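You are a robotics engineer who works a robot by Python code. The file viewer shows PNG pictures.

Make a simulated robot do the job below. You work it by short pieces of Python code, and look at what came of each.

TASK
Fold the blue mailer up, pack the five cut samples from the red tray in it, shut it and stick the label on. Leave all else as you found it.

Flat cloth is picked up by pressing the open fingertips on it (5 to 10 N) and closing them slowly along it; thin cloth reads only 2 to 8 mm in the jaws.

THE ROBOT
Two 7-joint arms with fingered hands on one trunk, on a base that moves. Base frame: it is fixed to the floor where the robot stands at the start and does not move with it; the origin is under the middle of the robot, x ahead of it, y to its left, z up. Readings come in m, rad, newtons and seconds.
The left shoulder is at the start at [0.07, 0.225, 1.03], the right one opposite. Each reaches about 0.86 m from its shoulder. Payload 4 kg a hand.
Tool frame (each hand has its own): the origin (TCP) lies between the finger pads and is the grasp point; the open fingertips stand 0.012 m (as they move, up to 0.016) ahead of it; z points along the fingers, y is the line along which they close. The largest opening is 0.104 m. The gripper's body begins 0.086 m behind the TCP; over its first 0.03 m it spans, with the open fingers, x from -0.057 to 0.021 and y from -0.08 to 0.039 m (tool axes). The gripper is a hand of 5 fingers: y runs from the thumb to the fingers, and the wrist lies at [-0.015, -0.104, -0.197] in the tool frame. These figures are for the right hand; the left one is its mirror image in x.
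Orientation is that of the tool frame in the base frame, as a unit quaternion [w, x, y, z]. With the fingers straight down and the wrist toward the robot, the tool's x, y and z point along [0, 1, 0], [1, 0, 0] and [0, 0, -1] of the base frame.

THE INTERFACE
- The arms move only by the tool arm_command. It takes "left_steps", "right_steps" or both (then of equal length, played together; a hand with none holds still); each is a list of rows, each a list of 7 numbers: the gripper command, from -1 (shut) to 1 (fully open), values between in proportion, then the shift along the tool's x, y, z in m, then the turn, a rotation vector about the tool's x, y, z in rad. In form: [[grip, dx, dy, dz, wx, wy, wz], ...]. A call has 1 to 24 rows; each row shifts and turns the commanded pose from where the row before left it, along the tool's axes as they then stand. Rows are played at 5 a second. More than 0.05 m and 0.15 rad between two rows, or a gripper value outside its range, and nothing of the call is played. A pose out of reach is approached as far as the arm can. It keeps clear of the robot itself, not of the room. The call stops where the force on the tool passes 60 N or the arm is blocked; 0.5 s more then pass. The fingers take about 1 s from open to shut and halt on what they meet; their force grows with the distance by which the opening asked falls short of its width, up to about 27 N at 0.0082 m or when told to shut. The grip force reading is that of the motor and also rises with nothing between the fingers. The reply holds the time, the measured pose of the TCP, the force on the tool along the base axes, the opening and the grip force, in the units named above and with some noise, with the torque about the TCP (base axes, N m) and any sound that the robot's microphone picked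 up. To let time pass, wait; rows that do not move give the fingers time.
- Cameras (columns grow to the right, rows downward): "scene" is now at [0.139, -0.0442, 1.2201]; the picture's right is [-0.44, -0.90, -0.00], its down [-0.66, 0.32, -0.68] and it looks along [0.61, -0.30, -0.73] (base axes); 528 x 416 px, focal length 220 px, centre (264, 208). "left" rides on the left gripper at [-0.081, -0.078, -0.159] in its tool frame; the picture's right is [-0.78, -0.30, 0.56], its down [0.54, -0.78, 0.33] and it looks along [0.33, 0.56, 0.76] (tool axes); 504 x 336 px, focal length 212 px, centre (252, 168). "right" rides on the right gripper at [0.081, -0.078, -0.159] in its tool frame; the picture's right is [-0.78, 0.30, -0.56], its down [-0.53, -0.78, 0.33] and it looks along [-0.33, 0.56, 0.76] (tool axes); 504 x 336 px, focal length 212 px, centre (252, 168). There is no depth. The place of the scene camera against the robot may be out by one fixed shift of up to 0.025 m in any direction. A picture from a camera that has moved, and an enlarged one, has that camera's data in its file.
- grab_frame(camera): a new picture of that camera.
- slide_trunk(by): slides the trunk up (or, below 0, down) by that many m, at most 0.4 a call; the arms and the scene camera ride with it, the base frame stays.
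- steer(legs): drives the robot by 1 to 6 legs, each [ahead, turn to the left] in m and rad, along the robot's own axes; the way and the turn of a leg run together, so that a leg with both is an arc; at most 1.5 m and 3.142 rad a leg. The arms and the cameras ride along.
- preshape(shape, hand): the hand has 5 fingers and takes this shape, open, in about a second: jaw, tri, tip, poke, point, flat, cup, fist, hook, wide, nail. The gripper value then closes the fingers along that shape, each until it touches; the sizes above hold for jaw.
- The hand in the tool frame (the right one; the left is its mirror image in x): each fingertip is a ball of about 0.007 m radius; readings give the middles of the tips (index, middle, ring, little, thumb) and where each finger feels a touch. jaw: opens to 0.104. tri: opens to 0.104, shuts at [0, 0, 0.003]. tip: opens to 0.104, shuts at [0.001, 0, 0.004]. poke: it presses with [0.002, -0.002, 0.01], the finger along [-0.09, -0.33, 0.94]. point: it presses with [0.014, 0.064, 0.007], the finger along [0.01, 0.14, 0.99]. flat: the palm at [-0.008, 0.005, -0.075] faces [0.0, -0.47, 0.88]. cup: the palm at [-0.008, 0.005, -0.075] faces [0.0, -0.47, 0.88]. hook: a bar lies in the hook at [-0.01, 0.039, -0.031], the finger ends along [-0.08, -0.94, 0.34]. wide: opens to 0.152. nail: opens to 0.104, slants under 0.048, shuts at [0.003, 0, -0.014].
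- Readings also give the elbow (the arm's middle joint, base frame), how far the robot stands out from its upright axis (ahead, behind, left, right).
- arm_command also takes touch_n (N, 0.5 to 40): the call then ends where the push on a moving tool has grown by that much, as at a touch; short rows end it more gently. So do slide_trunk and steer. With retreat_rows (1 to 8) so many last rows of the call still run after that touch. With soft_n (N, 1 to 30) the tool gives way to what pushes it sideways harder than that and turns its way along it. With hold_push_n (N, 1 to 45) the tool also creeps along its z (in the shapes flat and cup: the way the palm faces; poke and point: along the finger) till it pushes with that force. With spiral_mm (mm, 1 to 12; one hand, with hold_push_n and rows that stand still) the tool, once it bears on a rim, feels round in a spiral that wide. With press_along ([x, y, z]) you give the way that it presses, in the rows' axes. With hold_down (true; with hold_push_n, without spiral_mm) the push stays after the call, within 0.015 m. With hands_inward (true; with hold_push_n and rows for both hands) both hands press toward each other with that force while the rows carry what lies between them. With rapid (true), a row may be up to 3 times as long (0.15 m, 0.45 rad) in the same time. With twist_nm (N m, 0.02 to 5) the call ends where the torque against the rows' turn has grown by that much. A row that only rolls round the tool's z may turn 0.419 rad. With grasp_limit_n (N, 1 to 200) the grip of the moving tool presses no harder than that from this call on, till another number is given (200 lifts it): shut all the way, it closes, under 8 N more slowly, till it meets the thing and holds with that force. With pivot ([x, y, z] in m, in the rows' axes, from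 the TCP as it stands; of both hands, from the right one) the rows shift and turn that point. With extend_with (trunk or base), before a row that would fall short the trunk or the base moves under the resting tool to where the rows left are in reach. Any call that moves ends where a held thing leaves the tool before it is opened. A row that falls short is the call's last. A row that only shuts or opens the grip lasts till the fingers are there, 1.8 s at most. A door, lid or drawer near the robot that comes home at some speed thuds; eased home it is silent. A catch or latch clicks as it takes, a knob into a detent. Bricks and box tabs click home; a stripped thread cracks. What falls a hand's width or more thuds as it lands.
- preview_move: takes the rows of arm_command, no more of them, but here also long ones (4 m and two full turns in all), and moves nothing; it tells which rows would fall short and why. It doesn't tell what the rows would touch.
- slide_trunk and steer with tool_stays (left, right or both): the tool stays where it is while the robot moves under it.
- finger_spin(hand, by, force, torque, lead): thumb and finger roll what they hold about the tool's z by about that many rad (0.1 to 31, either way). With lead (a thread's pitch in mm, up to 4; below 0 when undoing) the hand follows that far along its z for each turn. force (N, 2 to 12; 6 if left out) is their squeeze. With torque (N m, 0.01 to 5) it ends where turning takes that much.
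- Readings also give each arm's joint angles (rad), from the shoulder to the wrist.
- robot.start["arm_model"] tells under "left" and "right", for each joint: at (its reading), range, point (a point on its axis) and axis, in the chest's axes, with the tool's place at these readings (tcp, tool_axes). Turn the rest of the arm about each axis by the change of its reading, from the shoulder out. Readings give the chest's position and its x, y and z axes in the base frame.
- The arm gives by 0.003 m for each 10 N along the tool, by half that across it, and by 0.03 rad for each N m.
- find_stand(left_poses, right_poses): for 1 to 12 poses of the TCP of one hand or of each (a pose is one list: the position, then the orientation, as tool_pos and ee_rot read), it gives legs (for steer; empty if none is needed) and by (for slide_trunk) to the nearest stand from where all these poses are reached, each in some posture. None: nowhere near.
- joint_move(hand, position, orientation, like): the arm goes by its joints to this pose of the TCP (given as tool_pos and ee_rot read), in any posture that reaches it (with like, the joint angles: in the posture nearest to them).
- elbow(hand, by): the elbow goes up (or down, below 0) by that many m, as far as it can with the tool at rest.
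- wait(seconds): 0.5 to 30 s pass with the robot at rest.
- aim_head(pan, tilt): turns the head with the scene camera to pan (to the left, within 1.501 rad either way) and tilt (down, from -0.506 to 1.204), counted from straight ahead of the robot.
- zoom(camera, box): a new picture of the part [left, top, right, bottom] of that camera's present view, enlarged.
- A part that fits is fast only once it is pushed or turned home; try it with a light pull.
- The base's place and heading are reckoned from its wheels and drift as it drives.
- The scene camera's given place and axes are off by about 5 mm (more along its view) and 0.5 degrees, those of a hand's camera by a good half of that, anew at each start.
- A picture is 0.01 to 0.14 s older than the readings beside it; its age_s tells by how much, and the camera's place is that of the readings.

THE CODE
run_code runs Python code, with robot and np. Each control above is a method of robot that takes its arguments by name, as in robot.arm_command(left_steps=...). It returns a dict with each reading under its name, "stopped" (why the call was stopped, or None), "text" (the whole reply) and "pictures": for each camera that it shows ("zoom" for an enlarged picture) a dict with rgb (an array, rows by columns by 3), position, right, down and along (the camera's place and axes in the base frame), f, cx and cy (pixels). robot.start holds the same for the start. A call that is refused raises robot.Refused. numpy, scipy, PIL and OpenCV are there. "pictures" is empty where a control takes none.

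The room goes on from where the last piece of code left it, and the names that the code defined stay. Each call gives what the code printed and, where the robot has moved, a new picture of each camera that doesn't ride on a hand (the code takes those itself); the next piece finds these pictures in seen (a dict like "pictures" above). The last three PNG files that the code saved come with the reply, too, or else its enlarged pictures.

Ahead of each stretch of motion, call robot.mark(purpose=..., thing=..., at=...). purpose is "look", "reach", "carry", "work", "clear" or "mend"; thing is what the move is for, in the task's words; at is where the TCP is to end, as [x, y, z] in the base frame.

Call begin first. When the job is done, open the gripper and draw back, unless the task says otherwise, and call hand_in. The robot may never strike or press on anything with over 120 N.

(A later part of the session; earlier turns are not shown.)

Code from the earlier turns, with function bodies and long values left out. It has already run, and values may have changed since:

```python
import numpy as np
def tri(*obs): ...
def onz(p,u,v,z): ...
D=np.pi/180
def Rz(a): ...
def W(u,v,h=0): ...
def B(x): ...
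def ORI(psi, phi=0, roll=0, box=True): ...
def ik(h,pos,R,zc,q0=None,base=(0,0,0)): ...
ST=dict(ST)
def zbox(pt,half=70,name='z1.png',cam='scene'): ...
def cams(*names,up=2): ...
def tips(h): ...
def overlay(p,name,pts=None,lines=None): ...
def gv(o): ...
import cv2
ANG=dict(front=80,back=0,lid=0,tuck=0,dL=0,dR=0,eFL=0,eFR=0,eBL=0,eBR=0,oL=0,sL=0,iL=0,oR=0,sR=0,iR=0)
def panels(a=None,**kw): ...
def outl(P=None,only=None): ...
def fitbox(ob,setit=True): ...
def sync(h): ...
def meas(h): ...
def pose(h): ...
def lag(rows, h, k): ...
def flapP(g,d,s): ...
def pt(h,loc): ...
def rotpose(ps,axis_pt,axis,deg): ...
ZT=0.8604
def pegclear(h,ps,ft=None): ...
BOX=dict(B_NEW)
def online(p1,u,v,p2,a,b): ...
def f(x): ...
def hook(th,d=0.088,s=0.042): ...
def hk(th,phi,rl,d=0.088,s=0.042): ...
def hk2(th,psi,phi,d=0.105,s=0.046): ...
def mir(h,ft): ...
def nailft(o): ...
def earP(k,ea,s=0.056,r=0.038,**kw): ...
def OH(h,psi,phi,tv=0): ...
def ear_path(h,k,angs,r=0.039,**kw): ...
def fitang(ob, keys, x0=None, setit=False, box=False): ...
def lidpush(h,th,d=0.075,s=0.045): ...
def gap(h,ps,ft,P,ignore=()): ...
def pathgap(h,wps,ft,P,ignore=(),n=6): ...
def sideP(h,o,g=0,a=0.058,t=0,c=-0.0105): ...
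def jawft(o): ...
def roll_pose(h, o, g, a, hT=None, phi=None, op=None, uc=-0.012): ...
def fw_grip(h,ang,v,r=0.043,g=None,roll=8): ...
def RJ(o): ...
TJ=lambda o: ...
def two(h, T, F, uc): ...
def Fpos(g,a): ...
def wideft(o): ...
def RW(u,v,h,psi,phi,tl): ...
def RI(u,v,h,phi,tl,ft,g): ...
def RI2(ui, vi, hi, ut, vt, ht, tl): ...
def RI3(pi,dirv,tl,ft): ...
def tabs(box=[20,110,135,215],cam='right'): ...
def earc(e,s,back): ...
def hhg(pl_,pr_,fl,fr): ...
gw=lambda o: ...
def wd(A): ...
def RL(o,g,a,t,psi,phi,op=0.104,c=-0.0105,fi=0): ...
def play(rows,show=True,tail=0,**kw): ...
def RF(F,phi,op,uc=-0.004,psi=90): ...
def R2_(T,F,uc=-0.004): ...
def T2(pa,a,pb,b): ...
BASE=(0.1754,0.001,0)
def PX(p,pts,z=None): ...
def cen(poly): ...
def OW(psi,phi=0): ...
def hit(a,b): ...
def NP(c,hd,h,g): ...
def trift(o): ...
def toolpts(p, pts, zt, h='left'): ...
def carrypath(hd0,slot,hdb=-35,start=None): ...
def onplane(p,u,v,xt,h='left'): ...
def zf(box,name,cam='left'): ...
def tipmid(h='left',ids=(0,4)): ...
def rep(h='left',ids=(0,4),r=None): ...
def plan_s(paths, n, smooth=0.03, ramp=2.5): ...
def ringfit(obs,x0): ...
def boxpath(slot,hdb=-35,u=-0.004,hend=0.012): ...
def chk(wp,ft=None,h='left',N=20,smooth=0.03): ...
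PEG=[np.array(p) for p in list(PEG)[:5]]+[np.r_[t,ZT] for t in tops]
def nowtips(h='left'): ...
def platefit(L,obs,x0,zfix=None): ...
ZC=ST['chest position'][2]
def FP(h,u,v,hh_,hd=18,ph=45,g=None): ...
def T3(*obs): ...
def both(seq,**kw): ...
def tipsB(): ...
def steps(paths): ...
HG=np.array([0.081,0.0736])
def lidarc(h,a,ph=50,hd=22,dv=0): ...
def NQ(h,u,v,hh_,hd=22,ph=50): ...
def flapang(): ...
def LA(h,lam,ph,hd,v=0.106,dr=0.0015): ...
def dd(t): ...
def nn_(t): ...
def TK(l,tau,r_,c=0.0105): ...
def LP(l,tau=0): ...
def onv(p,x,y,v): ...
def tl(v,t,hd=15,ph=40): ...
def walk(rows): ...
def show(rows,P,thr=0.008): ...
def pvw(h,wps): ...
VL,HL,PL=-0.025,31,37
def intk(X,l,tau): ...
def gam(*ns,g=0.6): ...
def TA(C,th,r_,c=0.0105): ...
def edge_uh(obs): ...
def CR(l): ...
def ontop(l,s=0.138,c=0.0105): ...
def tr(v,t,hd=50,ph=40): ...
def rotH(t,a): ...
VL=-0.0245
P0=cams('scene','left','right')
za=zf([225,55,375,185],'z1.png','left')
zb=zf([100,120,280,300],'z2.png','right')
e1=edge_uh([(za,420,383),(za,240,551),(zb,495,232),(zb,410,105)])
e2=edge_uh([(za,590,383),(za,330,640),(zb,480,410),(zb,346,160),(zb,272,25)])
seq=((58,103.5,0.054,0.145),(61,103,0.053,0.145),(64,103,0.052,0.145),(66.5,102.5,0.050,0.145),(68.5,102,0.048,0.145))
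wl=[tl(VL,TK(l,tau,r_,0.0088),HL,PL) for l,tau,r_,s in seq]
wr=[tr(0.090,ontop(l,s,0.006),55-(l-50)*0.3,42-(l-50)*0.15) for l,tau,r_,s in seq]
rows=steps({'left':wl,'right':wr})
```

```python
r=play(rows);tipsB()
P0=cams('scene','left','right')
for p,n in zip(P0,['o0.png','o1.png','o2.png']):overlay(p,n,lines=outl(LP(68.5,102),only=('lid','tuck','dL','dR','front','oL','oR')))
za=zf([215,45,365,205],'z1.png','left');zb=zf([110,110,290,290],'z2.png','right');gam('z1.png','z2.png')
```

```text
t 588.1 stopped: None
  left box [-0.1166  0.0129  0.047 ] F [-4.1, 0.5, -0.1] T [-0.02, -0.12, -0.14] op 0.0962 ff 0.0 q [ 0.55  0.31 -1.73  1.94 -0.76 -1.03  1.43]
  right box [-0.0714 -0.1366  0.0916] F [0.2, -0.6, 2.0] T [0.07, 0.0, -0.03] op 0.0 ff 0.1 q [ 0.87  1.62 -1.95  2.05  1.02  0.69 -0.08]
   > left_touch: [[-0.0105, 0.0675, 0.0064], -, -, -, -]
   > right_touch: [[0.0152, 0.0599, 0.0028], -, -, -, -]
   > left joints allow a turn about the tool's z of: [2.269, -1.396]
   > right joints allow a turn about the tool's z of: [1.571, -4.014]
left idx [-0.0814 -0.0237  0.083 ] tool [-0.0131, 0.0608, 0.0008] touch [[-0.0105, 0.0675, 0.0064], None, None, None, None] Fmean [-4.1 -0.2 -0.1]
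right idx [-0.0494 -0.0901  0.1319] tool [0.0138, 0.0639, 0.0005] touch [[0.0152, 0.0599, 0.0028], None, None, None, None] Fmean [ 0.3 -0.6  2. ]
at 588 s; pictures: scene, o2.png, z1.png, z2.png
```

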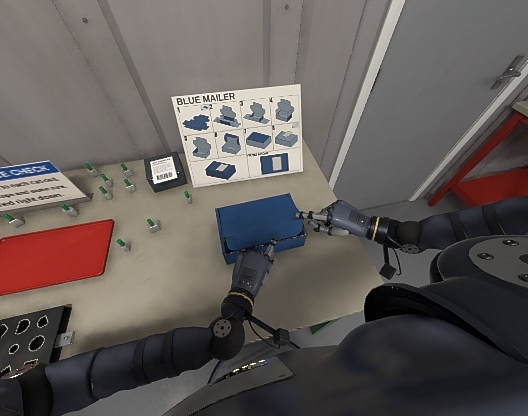

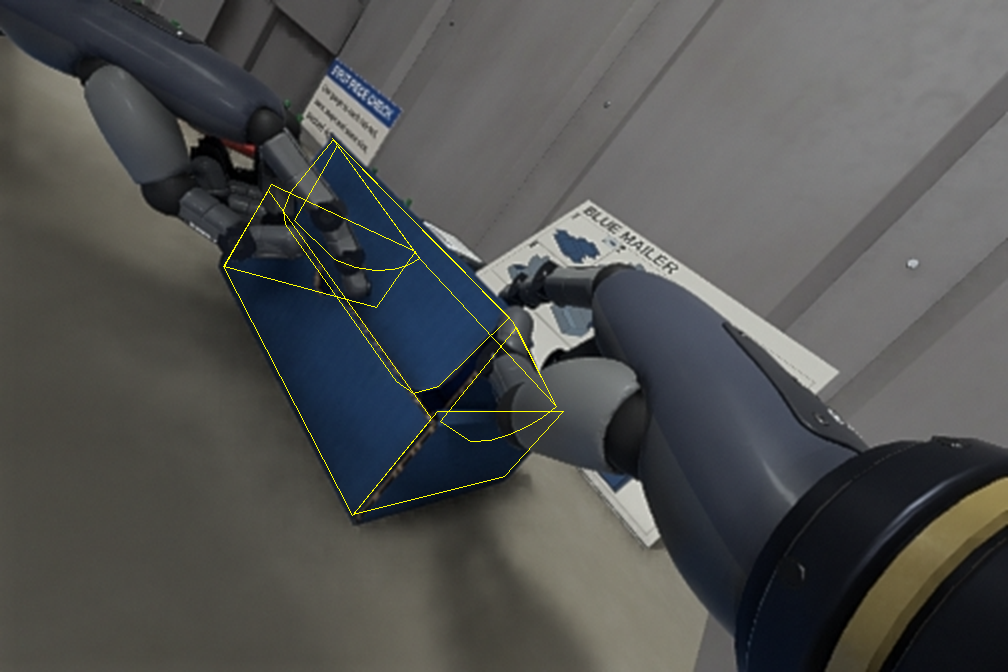

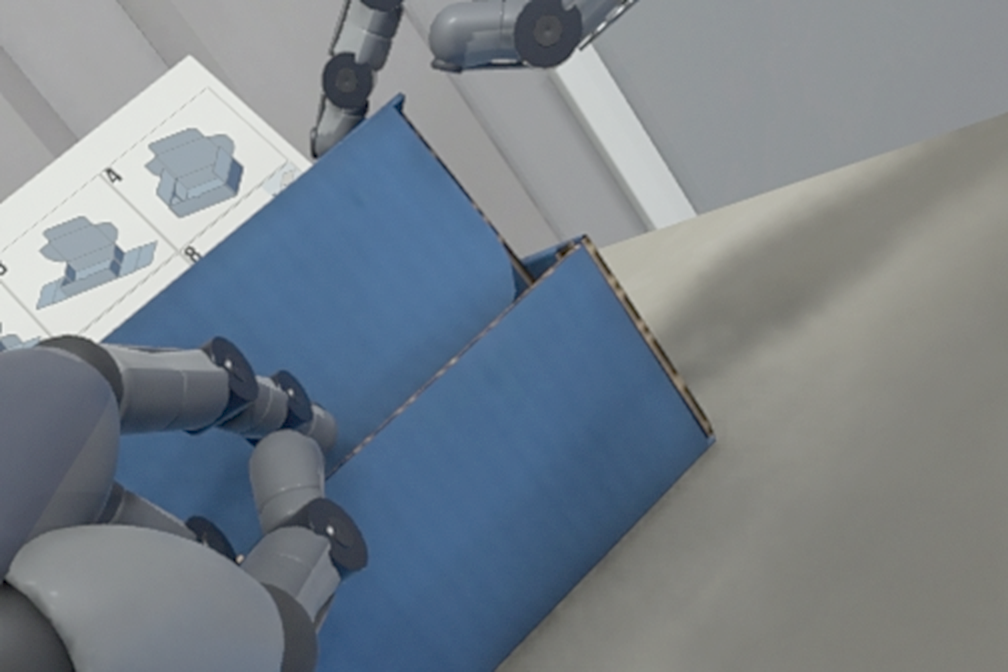

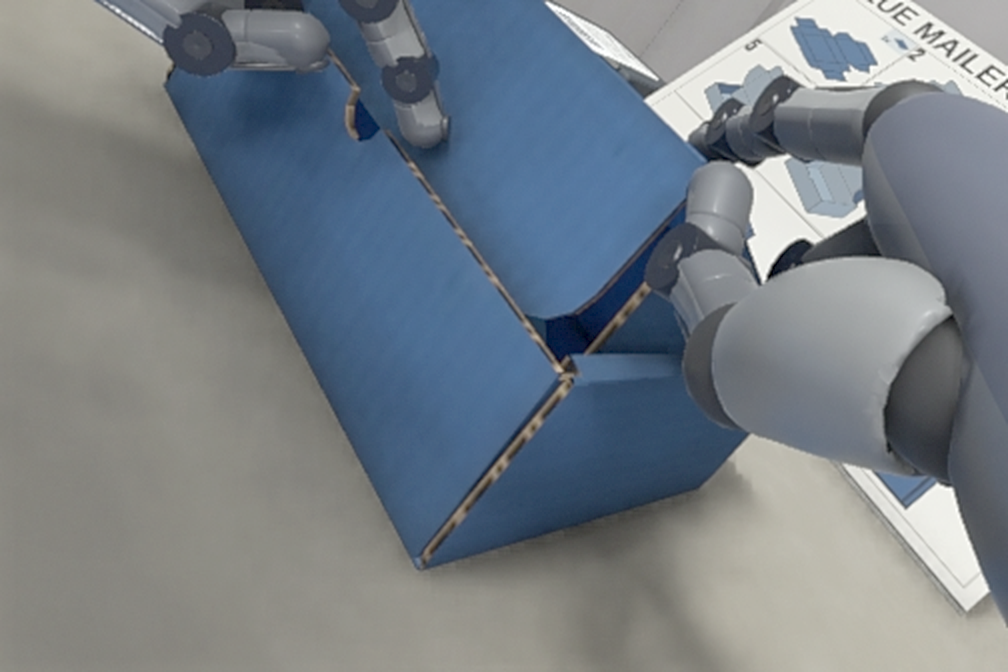

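```python
ls=(69.5,71.5,74.5,78,81,83.5,85)
wr=[tr(0.090-0.004*(l-68.5)/16.5,ontop(l,0.144,0.006),49.4-(l-68.5)*0.4,39.2-(l-68.5)*0.2) for l in ls]
wl=[tl(-0.022,np.array([-0.095,0.090]),31,37),tl(0.02,np.array([-0.115,0.112]),25,42),tl(0.075,np.array([-0.112,0.128]),18,47)]
rows={'right':steps({'right':wr})['right'],'left':plan_s({'left':wl},7,smooth=0.012,ramp=2)['left']}
show(rows,lambda i:LP(ls[i],98-i),0.007)
t=robot.preview_move(left_steps=rows['left'],right_steps=rows['right'])['text'];print(t[:250].split('\n')[0])
if t.startswith('every'):
    robot.mark(purpose='work',thing='lid of the blue mailer',at=wr[-1][0].tolist())
    r=play(rows);tipsB()
    P0=cams('scene','left','right')
```

```text
0 r [-0.052 -0.09   0.13 ] lid/idx:-3 lid/idxT:-4 dR/idx:7 tuck/idx:2 tuck/idxT:6 | l [-0.084 -0.024  0.086] front/idxT:6 tuck/idx:4 tuck/idxT:1 |  hands 74 idx/idx
1 r [-0.054 -0.089  0.125] lid/idx:-3 lid/idxT:-4 tuck/idx:2 tuck/idxT:6 | l [-0.097 -0.016  0.093]  |  hands 80 idx/idx
2 r [-0.056 -0.089  0.118] lid/idx:-3 lid/idxT:-4 tuck/idx:3 tuck/idxT:6 | l [-0.107  0.004  0.104]  |  hands 95 idx/idx
3 r [-0.059 -0.088  0.109] lid/idx:-2 lid/idxT:-4 tuck/idx:3 tuck/idxT:6 | l [-0.114  0.027  0.114]  |  hands 115 idx/idx
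4 r [-0.06  -0.087  0.102] lid/idx:-2 lid/idxT:-4 tuck/idx:4 tuck/idxT:6 | l [-0.113  0.051  0.121]  |  hands 136 idx/idx
5 r [-0.061 -0.086  0.096] lid/idx:-2 lid/idxT:-4 tuck/idx:4 tuck/idxT:6 | l [-0.112  0.069  0.126]  |  hands 153 idx/idx
6 r [-0.062 -0.086  0.092] lid/idx:-2 lid/idxT:-4 tuck/idx:4 tuck/idxT:6 | l [-0.112  0.075  0.128]  |  hands 159 idx/idx
right max 0.009 0.027
left max 0.022 0.068
every row is in reach
t 590.0 stopped: None
  left box [-0.1499  0.1021  0.0829] F [-0.1, 0.2, 0.0] T [-0.01, -0.02, -0.01] op 0.0 ff 0.1 q [ 0.41  0.51 -1.77  2.12 -1.17 -1.26  1.56]
  right box [-0.0897 -0.1311  0.0553] F [0.1, -0.9, 2.8] T [0.08, -0.09, -0.03] op 0.096 ff 0.0 q [ 0.8   1.54 -2.02  2.08  1.33  0.74 -0.41]
   > right_touch: [[0.0135, 0.0571, 0.004], -, -, -, -]
   > left joints allow a turn about the tool's z of: [2.618, -1.571]
   > right joints allow a turn about the tool's z of: [1.571, -4.014]
left idx [-0.1139  0.0767  0.1292] tool [-0.0131, 0.0625, -0.0007] touch None Fmean [-0.1  0.2  0. ]
right idx [-0.0636 -0.0881  0.0908] tool [0.0137, 0.06, -0.0001] touch [[0.0135, 0.0571, 0.004], None, None, None, None] Fmean [ 0.3 -0.9  2.8]
at 590 s; pictures: scene, scene.png, left.png, right.png
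```

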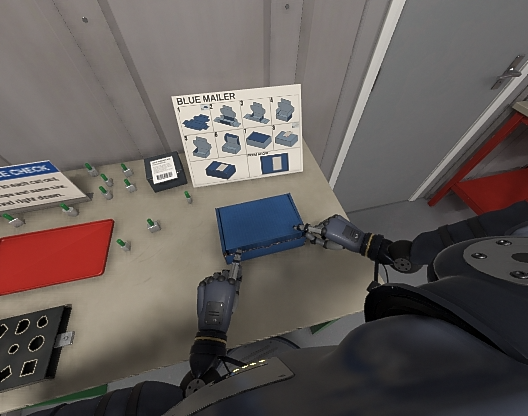

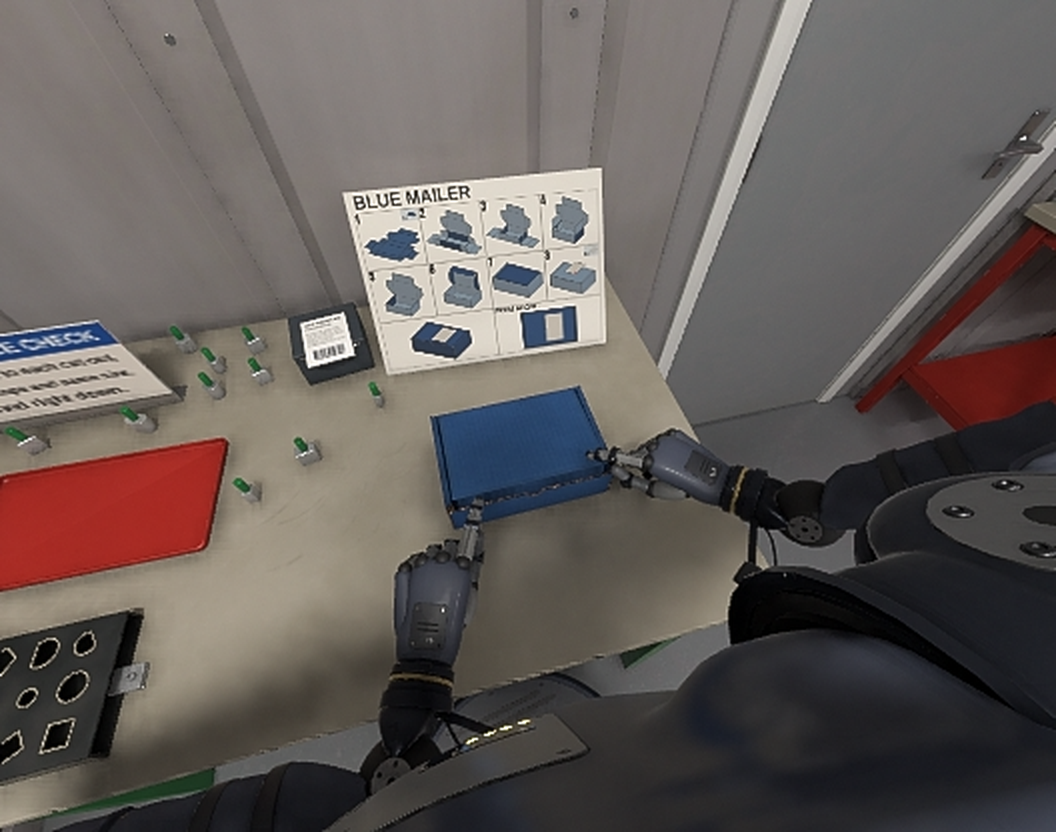

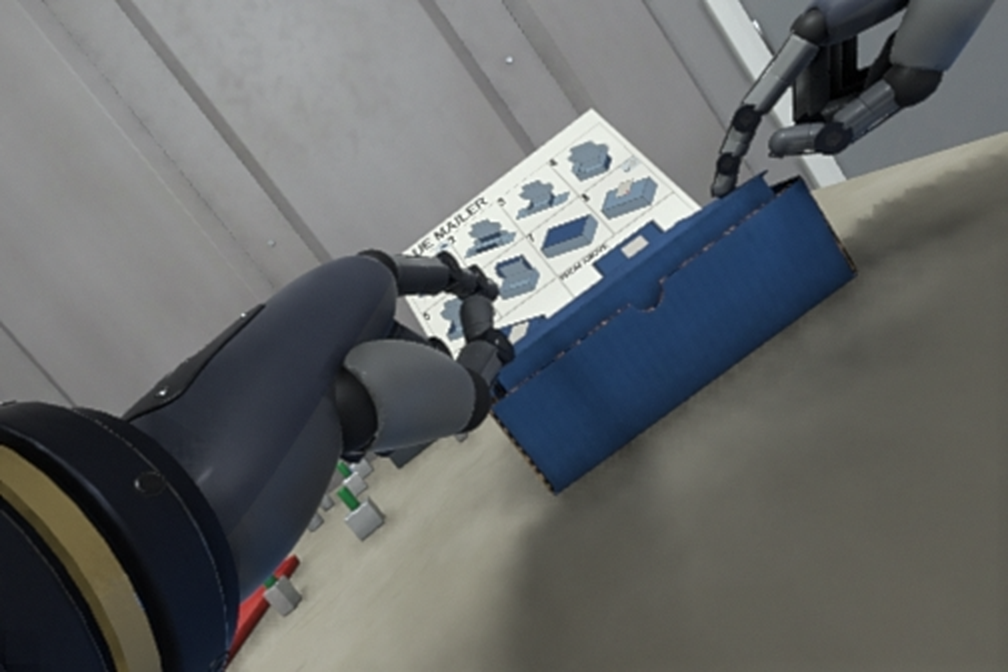

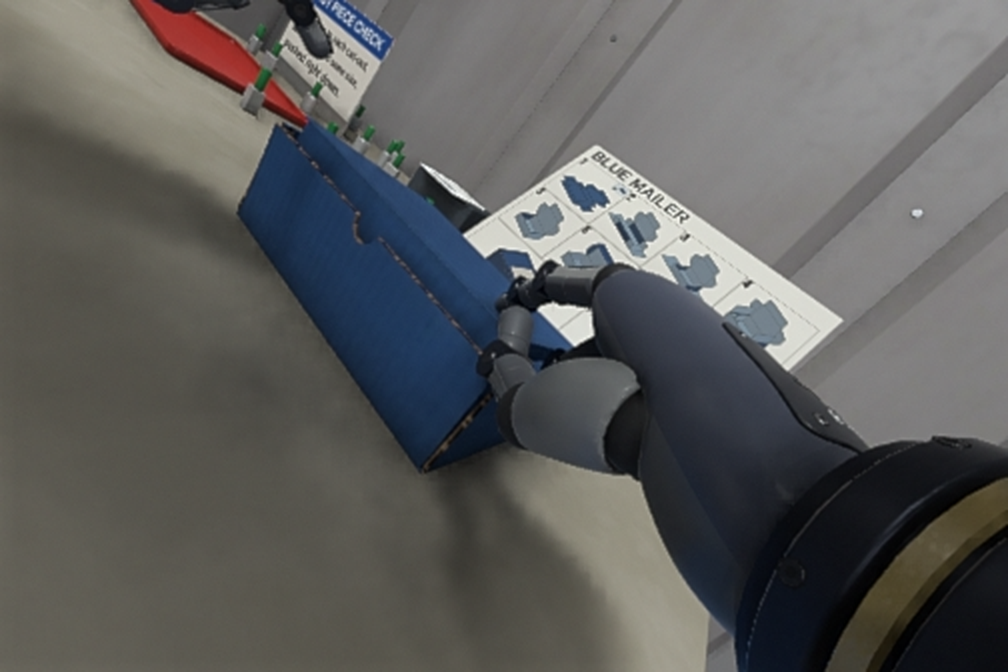

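```python
ls=(86.5,88,89.5,91,92.2,93.4,94.5)
wr=[tr(0.086,ontop(l,0.144,0.006),42.8-(l-85)*0.4,35.9-(l-85)*0.3) for l in ls]
rows=steps({'right':wr});show(rows,lambda i:LP(min(ls[i],92),90),0.008)
r=play(rows,touch_n=6);tipsB()
P0=cams('scene','left','right')
za=zf([300,60,440,180],'z1.png','left');zb=zf([110,50,290,240],'z2.png','right');gam('z1.png','z2.png')
```

```text
0 r [-0.062 -0.086  0.088] lid/idx:-3 lid/idxT:-6 tuck/idx:3 tuck/idxT:3 |  hands 162 idx/idx
1 r [-0.063 -0.086  0.085] lid/idx:-3 lid/idxT:-6 tuck/idx:3 tuck/idxT:3 |  hands 163 idx/idx
2 r [-0.063 -0.086  0.081] lid/idx:-3 lid/idxT:-6 tuck/idx:3 tuck/idxT:3 |  hands 164 idx/idx
3 r [-0.063 -0.086  0.077] front/idx:7 front/idxT:7 lid/idx:-2 lid/idxT:-6 tuck/idx:3 tuck/idxT:3 |  hands 165 idx/idx
4 r [-0.063 -0.086  0.074] front/idx:5 front/idxT:7 lid/idx:-3 lid/idxT:-6 tuck/idx:3 tuck/idxT:2 iR/idx:8 |  hands 166 idx/idx
5 r [-0.063 -0.086  0.071] front/idx:4 front/idxT:7 lid/idx:-6 lid/idxT:-7 tuck/idx:1 tuck/idxT:1 sR/idx:7 iR/idx:6 |  hands 167 idx/idx
6 r [-0.063 -0.086  0.068] front/idx:3 front/idxT:7 lid/idx:-7 lid/idxT:-5 tuck/idx:-0 tuck/idxT:1 sR/idx:5 iR/idx:5 |  hands 168 idx/idx
right max 0.004 0.013
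t 591.9 stopped: None
  left box [-0.1503  0.1019  0.083 ] F [0.0, 0.2, -0.2] T [0.0, -0.03, 0.0] op 0.0 ff 0.1 q [ 0.41  0.51 -1.77  2.12 -1.16 -1.26  1.56]
  right box [-0.0952 -0.1293  0.0364] F [0.0, -1.3, 4.9] T [0.27, -0.27, -0.01] op 0.0 ff 0.0 q [ 0.76  1.48 -2.03  2.08  1.5   0.78 -0.55]
   > right_touch: [[0.0141, 0.0634, 0.0029], -, -, -, -]
   > right joints allow a turn about the tool's z of: [1.571, -4.189]
left idx [-0.1144  0.0764  0.1293] tool [-0.0131, 0.0625, -0.0007] touch None Fmean [-0.   0.2 -0.2]
right idx [-0.0614 -0.0838  0.0734] tool [0.0143, 0.0661, -0.0004] touch [[0.0141, 0.0634, 0.0029], None, None, None, None] Fmean [ 0.2 -1.3  4.9]
at 592 s; pictures: scene, right.png, z1.png, z2.png
```

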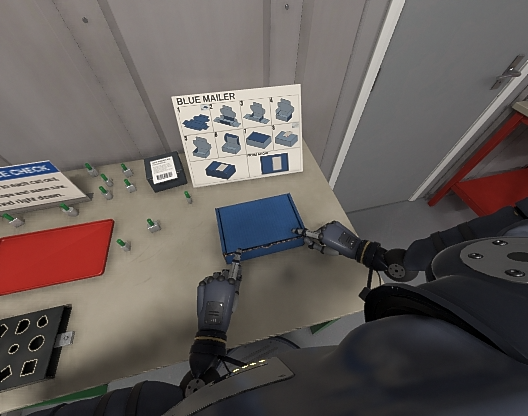

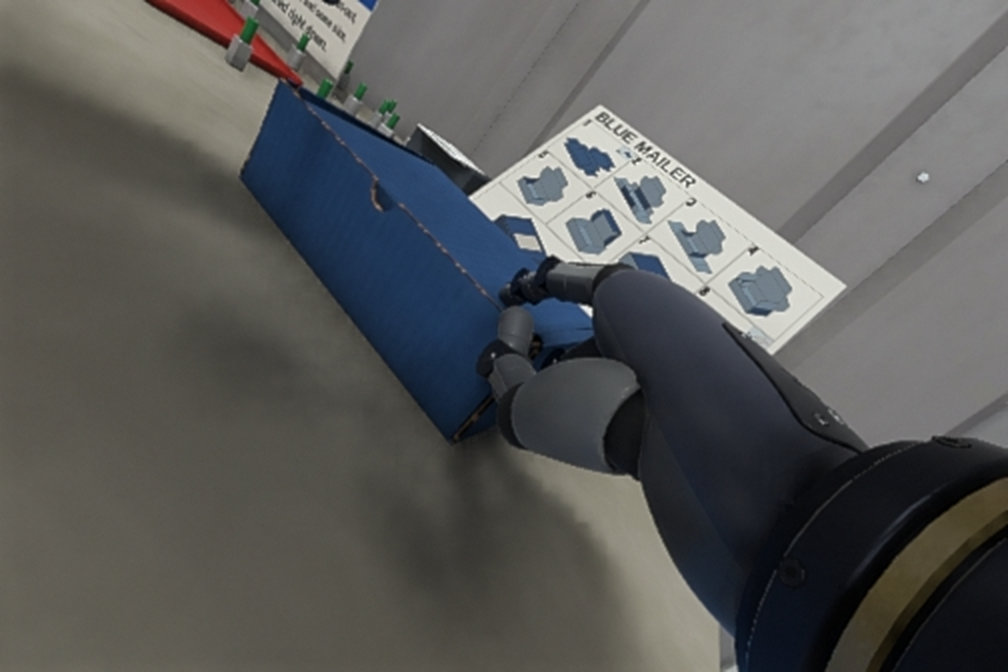

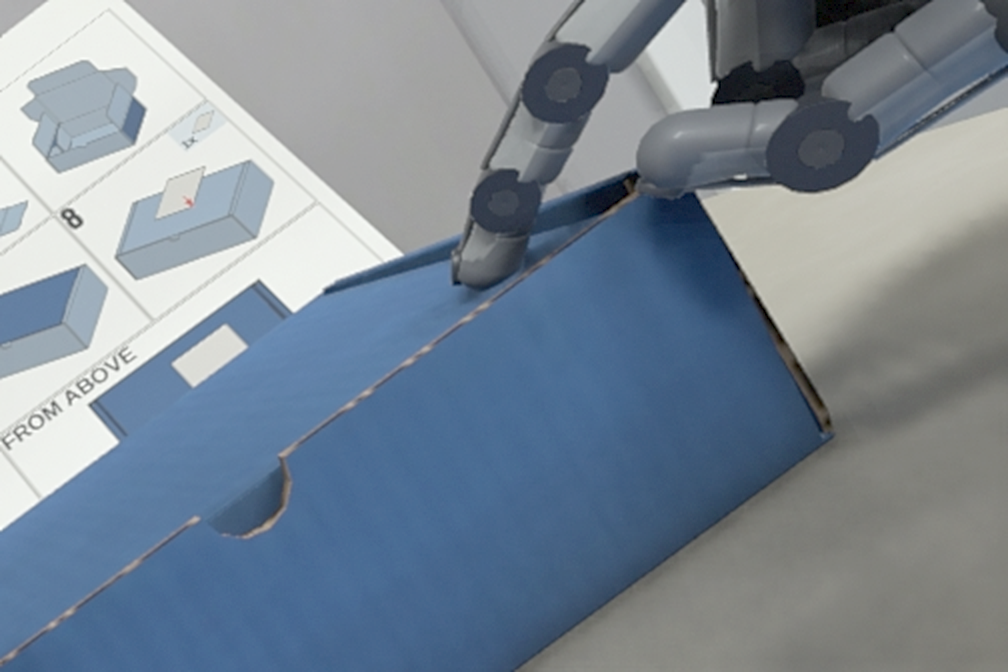

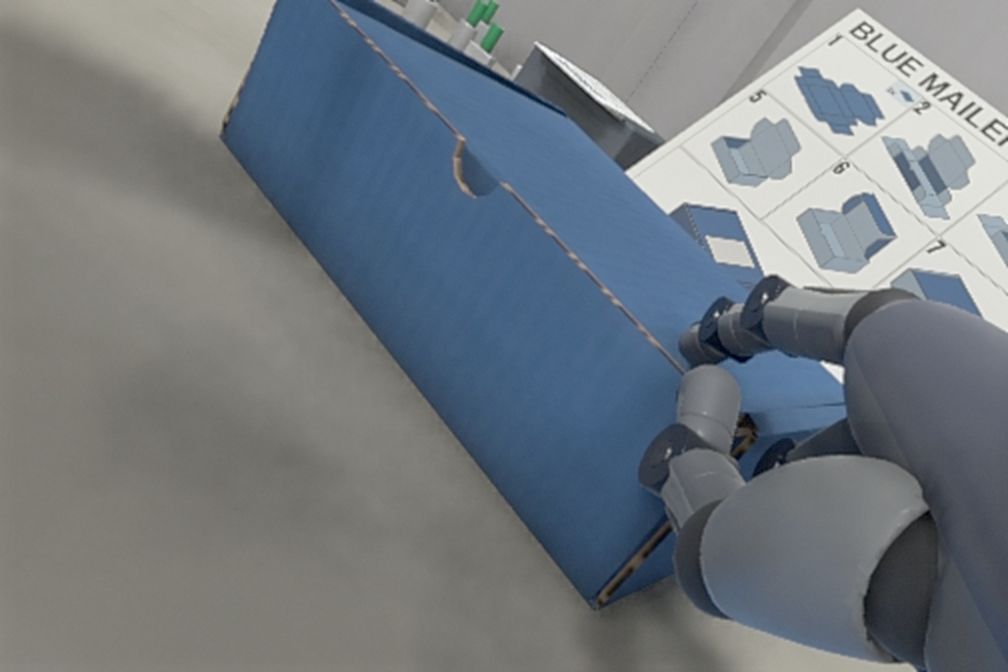

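```python
wr=[FP('right',-0.063,0.087,0.085,40,34),FP('right',-0.060,0.100,0.120,42,36)]
robot.mark(purpose='clear',thing='lid of the blue mailer',at=wr[-1][0].tolist())
r=play(plan_s({'right':wr},5,smooth=0.01,ramp=2));tipsB()
P0=cams('scene','left','right')
za=zf([300,60,440,180],'z1.png','left');zb=zf([100,60,300,260],'z2.png','right');zc_=zbox(W(0,0,0.07),60,'z3.png');gam('z1.png','z2.png','z3.png')
```

```text
t 593.4 stopped: None
  left box [-0.1498  0.1019  0.083 ] F [-0.5, -0.2, -0.1] T [0.02, -0.02, -0.01] op 0.0 ff 0.2 q [ 0.41  0.51 -1.77  2.12 -1.16 -1.26  1.55]
  right box [-0.0888 -0.1462  0.0822] F [0.3, 0.3, 0.9] T [-0.01, 0.01, 0.0] op 0.0 ff 0.0 q [ 0.8   1.64 -1.96  2.14  1.3   0.69 -0.35]
   > right joints allow a turn about the tool's z of: [1.571, -3.84]
left idx [-0.1139  0.0764  0.1294] tool [-0.0131, 0.0625, -0.0007] touch None Fmean [-0.5 -0.3 -0.1]
right idx [-0.0606 -0.1028  0.1179] tool [0.0137, 0.0614, 0.0004] touch None Fmean [0.2 0.3 0.9]
at 593 s; pictures: scene, z1.png, z2.png, z3.png
```

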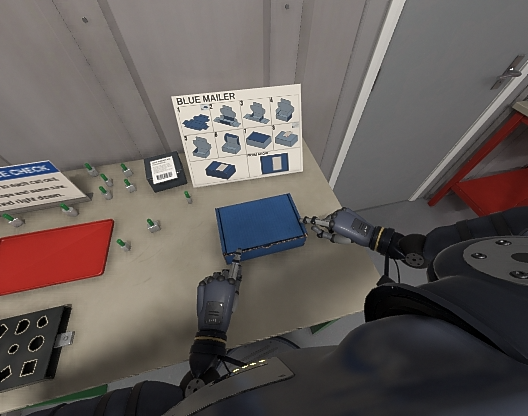

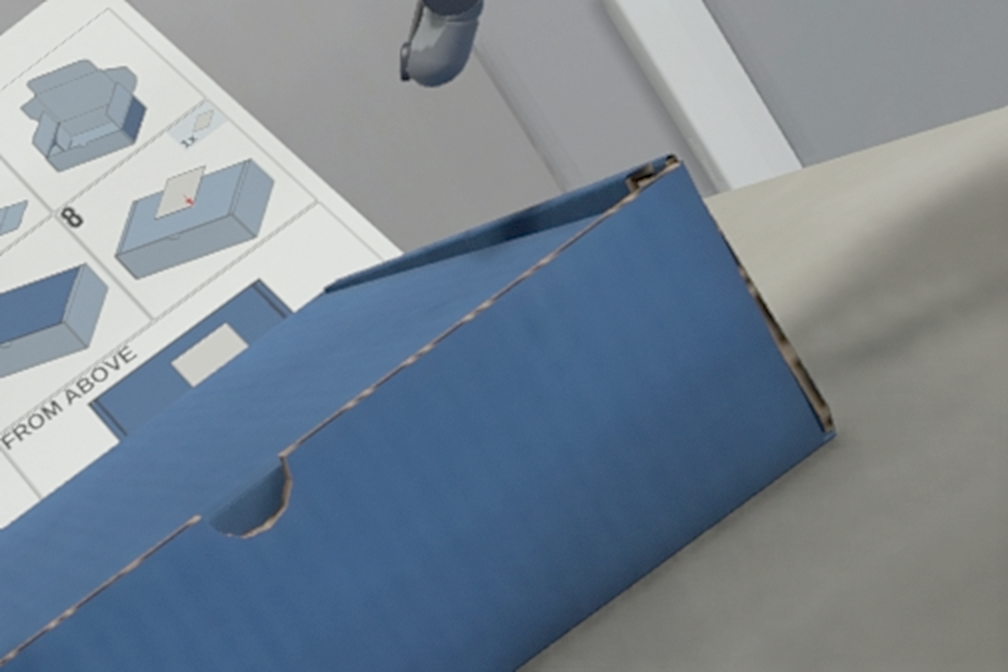

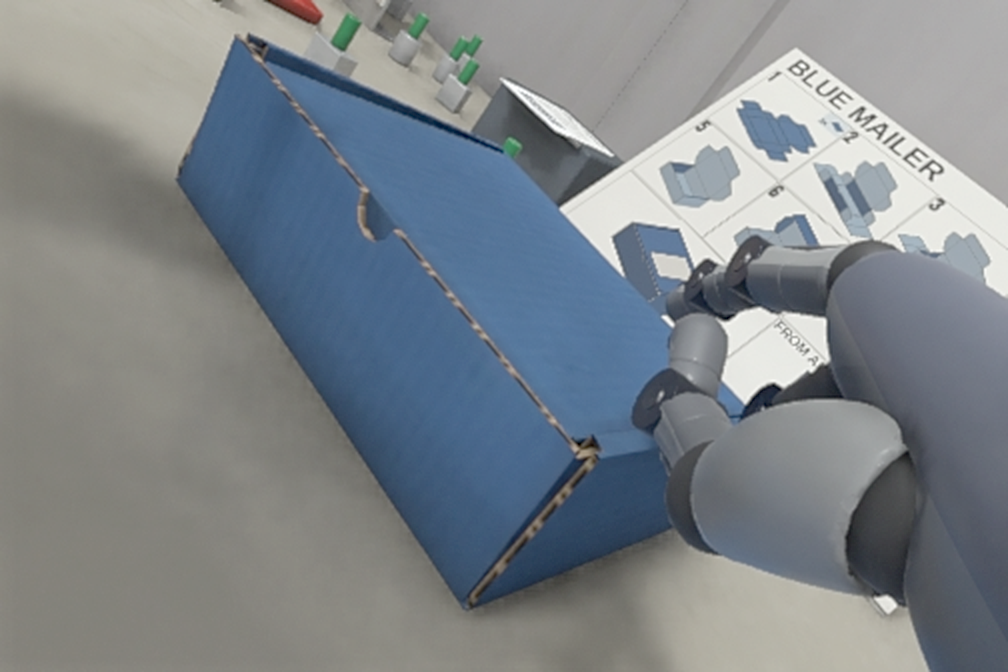

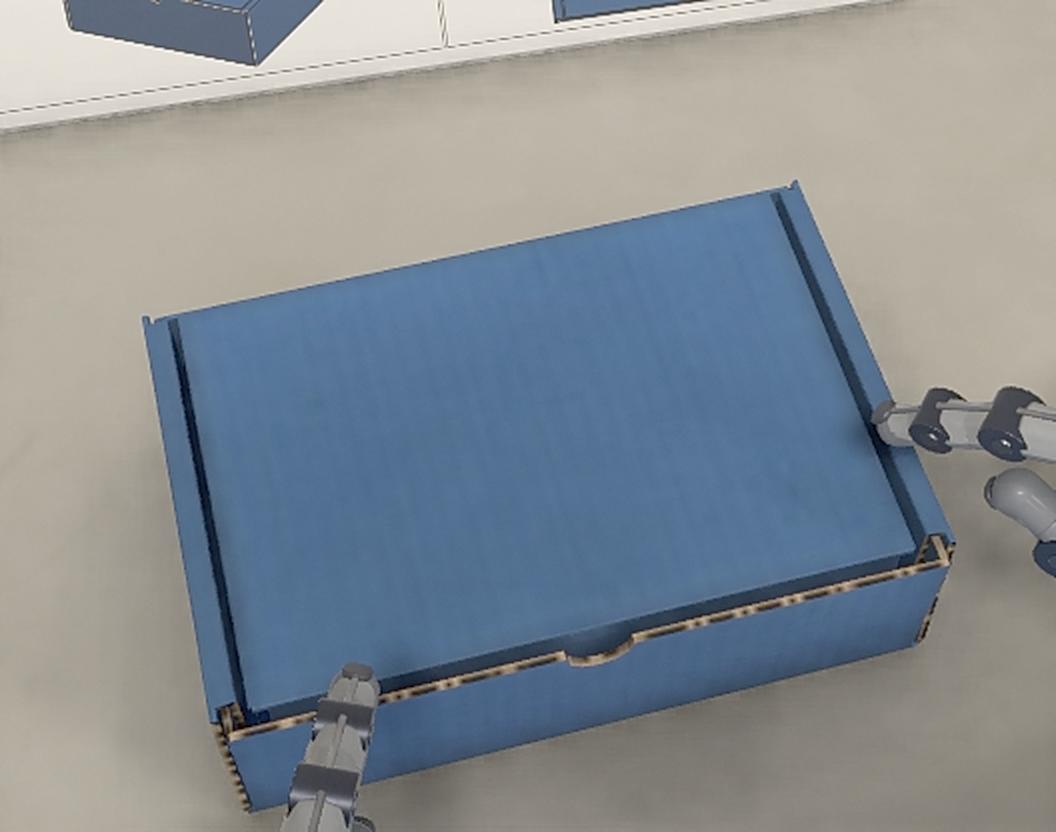

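```python
zs_box=zc_
zd=zf([140,145,195,198],'z1.png','scene');ze=zf([185,140,310,192],'z2.png','scene');zg=zf([195,78,270,128],'z3.png','right');gam('z1.png','z3.png',g=0.7)
```

```text
at 593 s; pictures: z2.png, z1.png, z3.png
```

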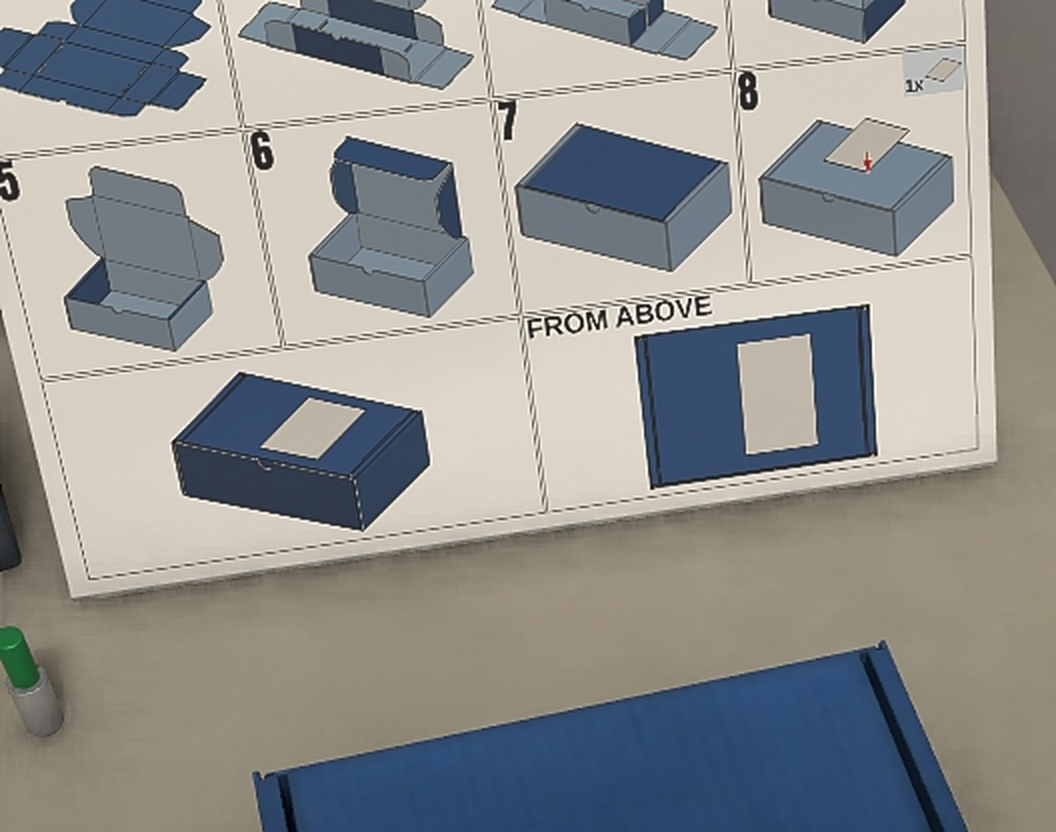

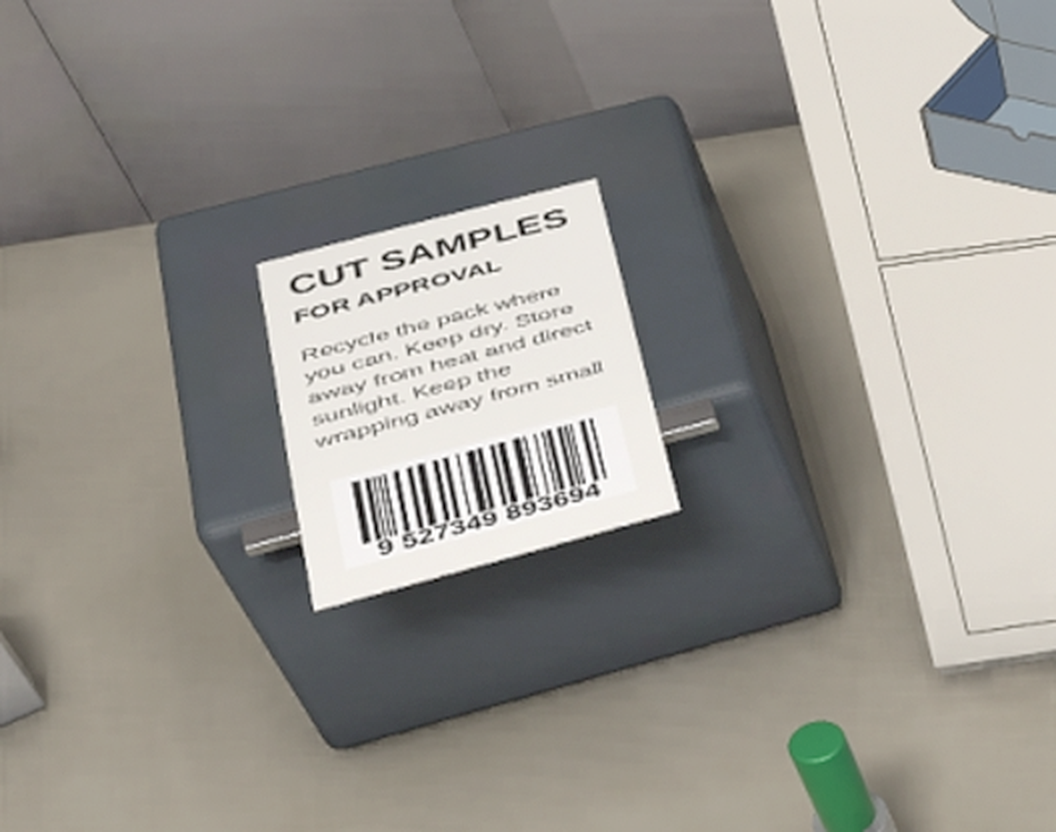

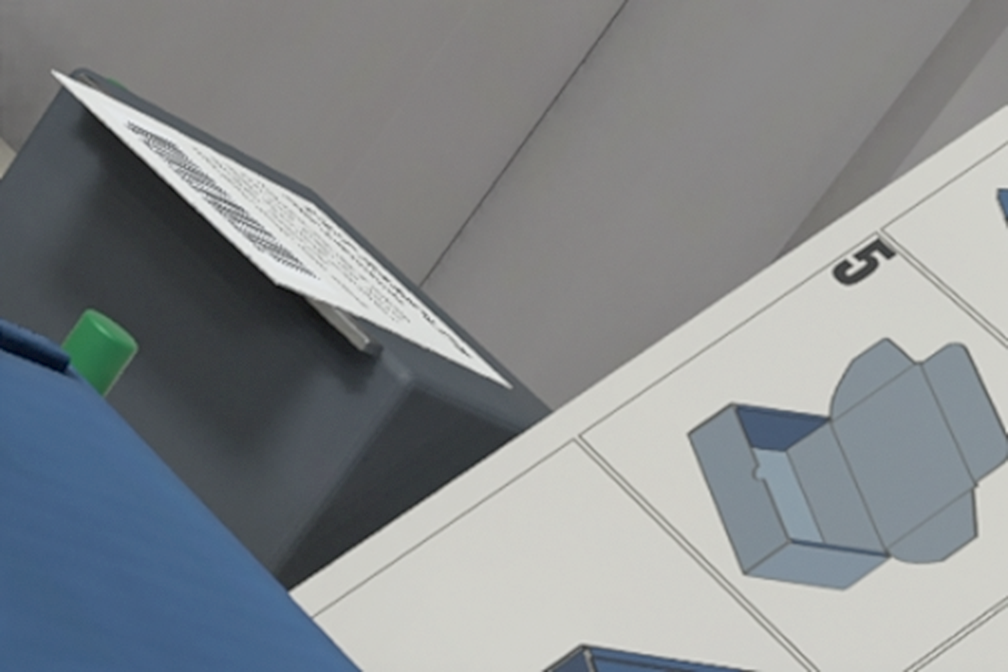

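```python
Hm=cv2.getPerspectiveTransform(np.float32([(635,337),(869,305),(877,455),(651,489)]),np.float32([(0.081,0.119),(0.081,-0.119),(-0.081,-0.119),(-0.081,0.119)]))
q=cv2.perspectiveTransform(np.float32([[(737,344),(809,334),(818,444),(747,455)]]),Hm)[0];print(q.round(4),q.mean(0))
def T3w(*obs):
    x,e=tri(*[(p,u/2,v/2) for p,u,v in obs]);return (x-[0,0,ZT]).round(4),e
for n,a,b in(('FL',(314,610),(52,70)),('FR',(681,510),(277,283)),('BR',(598,179),(513,388)),('BL',(257,264),(303,195)),('barR',(719,428),(368,350)),('peg',(817,741),(112,331))):
    print(n,T3w((zd,*a),(zg,*b)))
fitbox([(za,833,435,(-0.0795,-0.119,-0.002)),(zb,467,607,(-0.0795,-0.119,-0.002)),(za,678,158,(-0.0805,-0.119,0.0715)),(zb,594,456,(-0.0805,-0.119,0.0715)),(zb,178,180,(-0.0805,0.117,-0.002)),(zb,238,37,(-0.0805,0.118,0.0715)),(za,283,458,(-0.0805,-0.011,0.0715)),(zb,364,192,(-0.0805,0.011,0.0715)),(zb,398,232,(-0.0805,-0.011,0.0715)),(za,196,519,(-0.0805,0.011,0.0715))])
for n,pt,h in(('BL',(144,318),0.075),('BR',(797,182),0.075),('FR',(955,543),0.075),('FL',(211,722),0.075),('lidFL',(247,712),0.069),('lidFR',(914,552),0.069),('lidBL',(178,320),0.075),('lidBR',(770,194),0.075)):
    print(n,B(onz(zs_box,pt[0]/2,pt[1]/2,BOX['o'][2]+h)).round(4))
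print(np.round(PEG,3))
```

```text
[[ 0.0594  0.0182]
 [ 0.0595 -0.0556]
 [-0.0592 -0.0573]
 [-0.0597  0.0174]] [ 6.017275e-06 -1.932531e-02]
FL (array([0.8901, 0.0845, 0.0765]), array([0.0004, 0.0004]))
FR (array([0.8885, 0.0087, 0.0757]), array([0.0003, 0.0003]))
BR (array([1.0018, 0.0051, 0.0769]), array([0.0006, 0.0006]))
BL (array([1.0006, 0.0817, 0.0784]), array([0.0009, 0.0009]))
barR (array([ 0.9128, -0.0042,  0.0739]), array([0.001, 0.001]))
peg (array([ 0.8302, -0.0023,  0.0565]), array([0.0003, 0.0003]))
shift mm [-2.2  2. ] turn 1.21 res [ 3.  -0.3 -1.  -0.1 -0.6 -0.8 -0.4 -0.6 -5.  -0.2  2.4 -1.  -2.9 -0.1
  4.2  0.3  3.1 -0.5 -1.8 -0. ]
[ 0.61888746 -0.17422583  0.86335028] -8.62519392897623
BL [0.0746 0.1164 0.075 ]
BR [ 0.0722 -0.1208  0.075 ]
FR [-0.0823 -0.1193  0.075 ]
FL [-0.0796  0.1182  0.075 ]
lidFL [-0.0764  0.1076  0.069 ]
lidFR [-0.079  -0.1076  0.069 ]
lidBL [0.0707 0.1052 0.075 ]
lidBR [ 0.0695 -0.1095  0.075 ]
[[0.836 0.001 0.86 ]
 [0.77  0.128 0.86 ]
 [0.735 0.218 0.86 ]
 [0.98  0.183 0.86 ]
 [0.976 0.263 0.86 ]
 [0.841 0.602 0.86 ]
 [0.782 0.613 0.86 ]
 [0.792 0.666 0.86 ]
 [0.802 0.708 0.86 ]
 [0.723 0.623 0.86 ]
 [0.732 0.676 0.86 ]
 [0.967 0.526 0.86 ]]
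at 593 s; pictures: none, as the robot has not moved
```

```python
ANG.update(lid=94,tuck=88)
P2=panels()
LB=np.array([[0.8901,0.0845],[0.8885,0.0087],[1.0018,0.0051],[1.0006,0.0817]]);LC=LB.mean(0);LH=np.arctan2(*((LB[2]+LB[3]-LB[0]-LB[1])[::-1]))/D;print(LC,LH)
ZL=ZT+0.0762
def lab(a,b,z=0):return np.r_[LC,ZL+z]+Rz(LH*D)@np.array([a,b,0])
def mir(ft):return (np.array(ft)*[-1,1,1]).tolist()
for h,offs in(('left',(0,-15,-25,-35)),('right',(0,15,25,35))):
    ft=jawft(0.02) if h=='left' else mir(jawft(0.02))
    for off in offs:
        for ph in(55,62):
            g=(lab(-0.045,0),OW(LH+off,ph));pl=(W(-0.043,-0.019,0.105),ORI(off,ph+3))
            q0=ST[h+'_joint angles'];s1=ik(h,g[0],g[1],ZC,q0,BASE);s2=ik(h,pl[0],pl[1],ZC,s1[0],BASE)
            mid=(g[0]+[-0.1,0,0.07],g[1])
            print(h,off,ph,'peg',pegclear(h,g,ft),gap(h,g,ft,P2),gap(h,pl,ft,P2),np.round([s1[1],s1[2],s2[1],s2[2]],2),pvw(h,[mid,g,mid,pl])[:110])
```

```text
[0.94525 0.045  ] -1.6380387805125738
left 0 55 peg 23 (18, 'oL/cam') (5, 'lid/thumb') [0.01 0.57 0.01 0.28] every row is in reach
left 0 62 peg 20 (9, 'oL/cam') (2, 'lid/thumb') [0.01 0.55 0.01 0.28] every row is in reach
left -15 55 peg 15 (49, 'table/thumb') (5, 'lid/thumb') [0.02 0.68 0.01 0.44] every row is in reach
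left -15 62 peg -3 (35, 'table/wrist') (2, 'lid/thumb') [0.02 0.5  0.01 0.45] every row is in reach
left -25 55 peg 12 (49, 'table/thumb') (5, 'lid/thumb') [0.04 0.33 0.   0.54] every row is in reach
left -25 62 peg -8 (35, 'table/wrist') (2, 'lid/thumb') [0.04 0.16 0.01 0.54] every row is in reach
left -35 55 peg 3 (49, 'table/thumb') (5, 'lid/thumb') [2.42 0.   0.   0.6 ] every row is in reach
left -35 62 peg -22 (35, 'table/wrist') (1, 'lid/thumb') [4.46 0.   0.01 0.63] every row is in reach
right 0 55 peg 24 (49, 'table/thumb') (5, 'lid/thumb') [0.01 0.28 0.01 0.36] right hand would fall short: row 1, 2, 3, 4 (row 1: the arm would meet the other arm; short by 0.146 m and 0.2
right 0 62 peg 21 (35, 'table/wrist') (2, 'lid/thumb') [0.03 0.23 0.01 0.46] right hand would fall short: row 1, 2, 3, 4 (row 1: the arm would meet the other arm; short by 0.159 m and 0.2
right 15 55 peg 12 (9, 'oL/wrist') (5, 'lid/thumb') [0.01 0.42 0.01 0.35] right hand would fall short: row 4 (row 4: the arm would meet the other arm; short by 0.275 m and 0.105 rad; a
right 15 62 peg 8 (1, 'oL/wrist') (2, 'lid/thumb') [0.01 0.4  0.01 0.45] right hand would fall short: row 1, 2, 3, 4 (row 1: the arm would meet the other arm; short by 0.121 m and 0.1
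right 25 55 peg 7 (-16, 'sL/wrist') (5, 'lid/thumb') [0.   0.5  0.01 0.37] right hand would fall short: row 4 (row 4: the arm would meet the other arm; short by 0.265 m and 0.105 rad; a
right 25 62 peg 1 (-32, 'oL/wrist') (2, 'lid/thumb') [0.01 0.47 0.   0.47] right hand would fall short: row 4 (row 4: the arm would meet the other arm; short by 0.289 m and 0.122 rad; a
right 35 55 peg 5 (-15, 'lid/wrist') (5, 'lid/thumb') [0.   0.55 0.01 0.41] every row is in reach
right 35 62 peg -2 (-36, 'back/wrist') (1, 'lid/thumb') [0.01 0.49 0.   0.51] every row is in reach
at 593 s; pictures: scene
```

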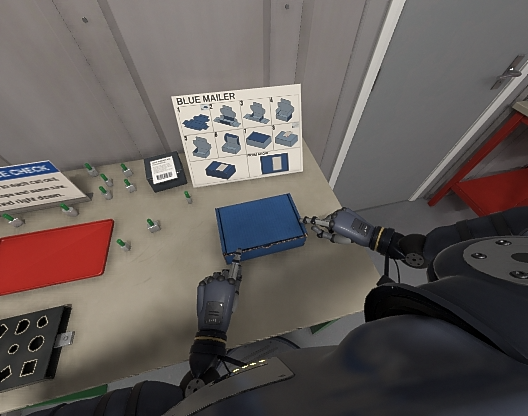

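```python
PH=58;RG=OW(LH,PH)
pre=(lab(-0.082,0.002,0.006),RG,gv(0.032))
wl=[(np.array([0.53,0.005,ZT+0.125]),OW(-12,49),gv(0.07)),(np.array([0.70,0.052,ZT+0.135]),OW(-3,53),gv(0.04)),(lab(-0.125,0.003,0.030),OW(LH,57),gv(0.032)),pre]
rows=plan_s({'left':wl},15,smooth=0.03,ramp=2.5)
w=walk(rows)['left']
for ps,x in zip(w,rows['left']):
    o=(x[0]+1)/2*0.104;ft=trift(o)
    print((ps[0]-[0,0,ZT]).round(3),round(o,3),pegclear('left',ps,ft),gap('left',ps,ft,P2),round(np.linalg.norm(x[1:4]),3))
print(gap('left',pose('left'),trift(0.104),P2))
print(robot.preview_move(left_steps=rows['left'])['text'][:200].split('\n')[0])
```

```text
[ 0.495 -0.046  0.088] 0.101 283 (37, 'table/thumb') 0.006
[ 0.504 -0.033  0.097] 0.093 269 (49, 'table/thumb') 0.019
[ 0.52  -0.011  0.113] 0.08 249 (61, 'sL/idx') 0.031
[0.545 0.008 0.125] 0.068 224 (63, 'oL/thumb') 0.034
[0.577 0.018 0.128] 0.062 196 (61, 'oL/thumb') 0.034
[0.61  0.027 0.13 ] 0.056 169 (72, 'oL/thumb') 0.034
[0.643 0.036 0.132] 0.05 144 (85, 'oL/thumb') 0.034
[0.676 0.045 0.134] 0.044 123 (95, 'oL/cam') 0.034
[0.709 0.051 0.132] 0.039 96 (73, 'oL/cam') 0.034
[0.742 0.052 0.125] 0.037 75 (53, 'sL/cam') 0.034
[0.775 0.052 0.117] 0.035 63 (42, 'sL/cam') 0.034
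[0.808 0.052 0.108] 0.033 47 (32, 'sL/cam') 0.034
[0.84  0.051 0.095] 0.032 30 (22, 'sL/cam') 0.034
[0.857 0.05  0.086] 0.032 24 (15, 'oL/cam') 0.02
[0.863 0.049 0.082] 0.032 24 (13, 'oL/cam') 0.007
(32, 'table/thumb')
every row is in reach
at 593 s; pictures: scene
```

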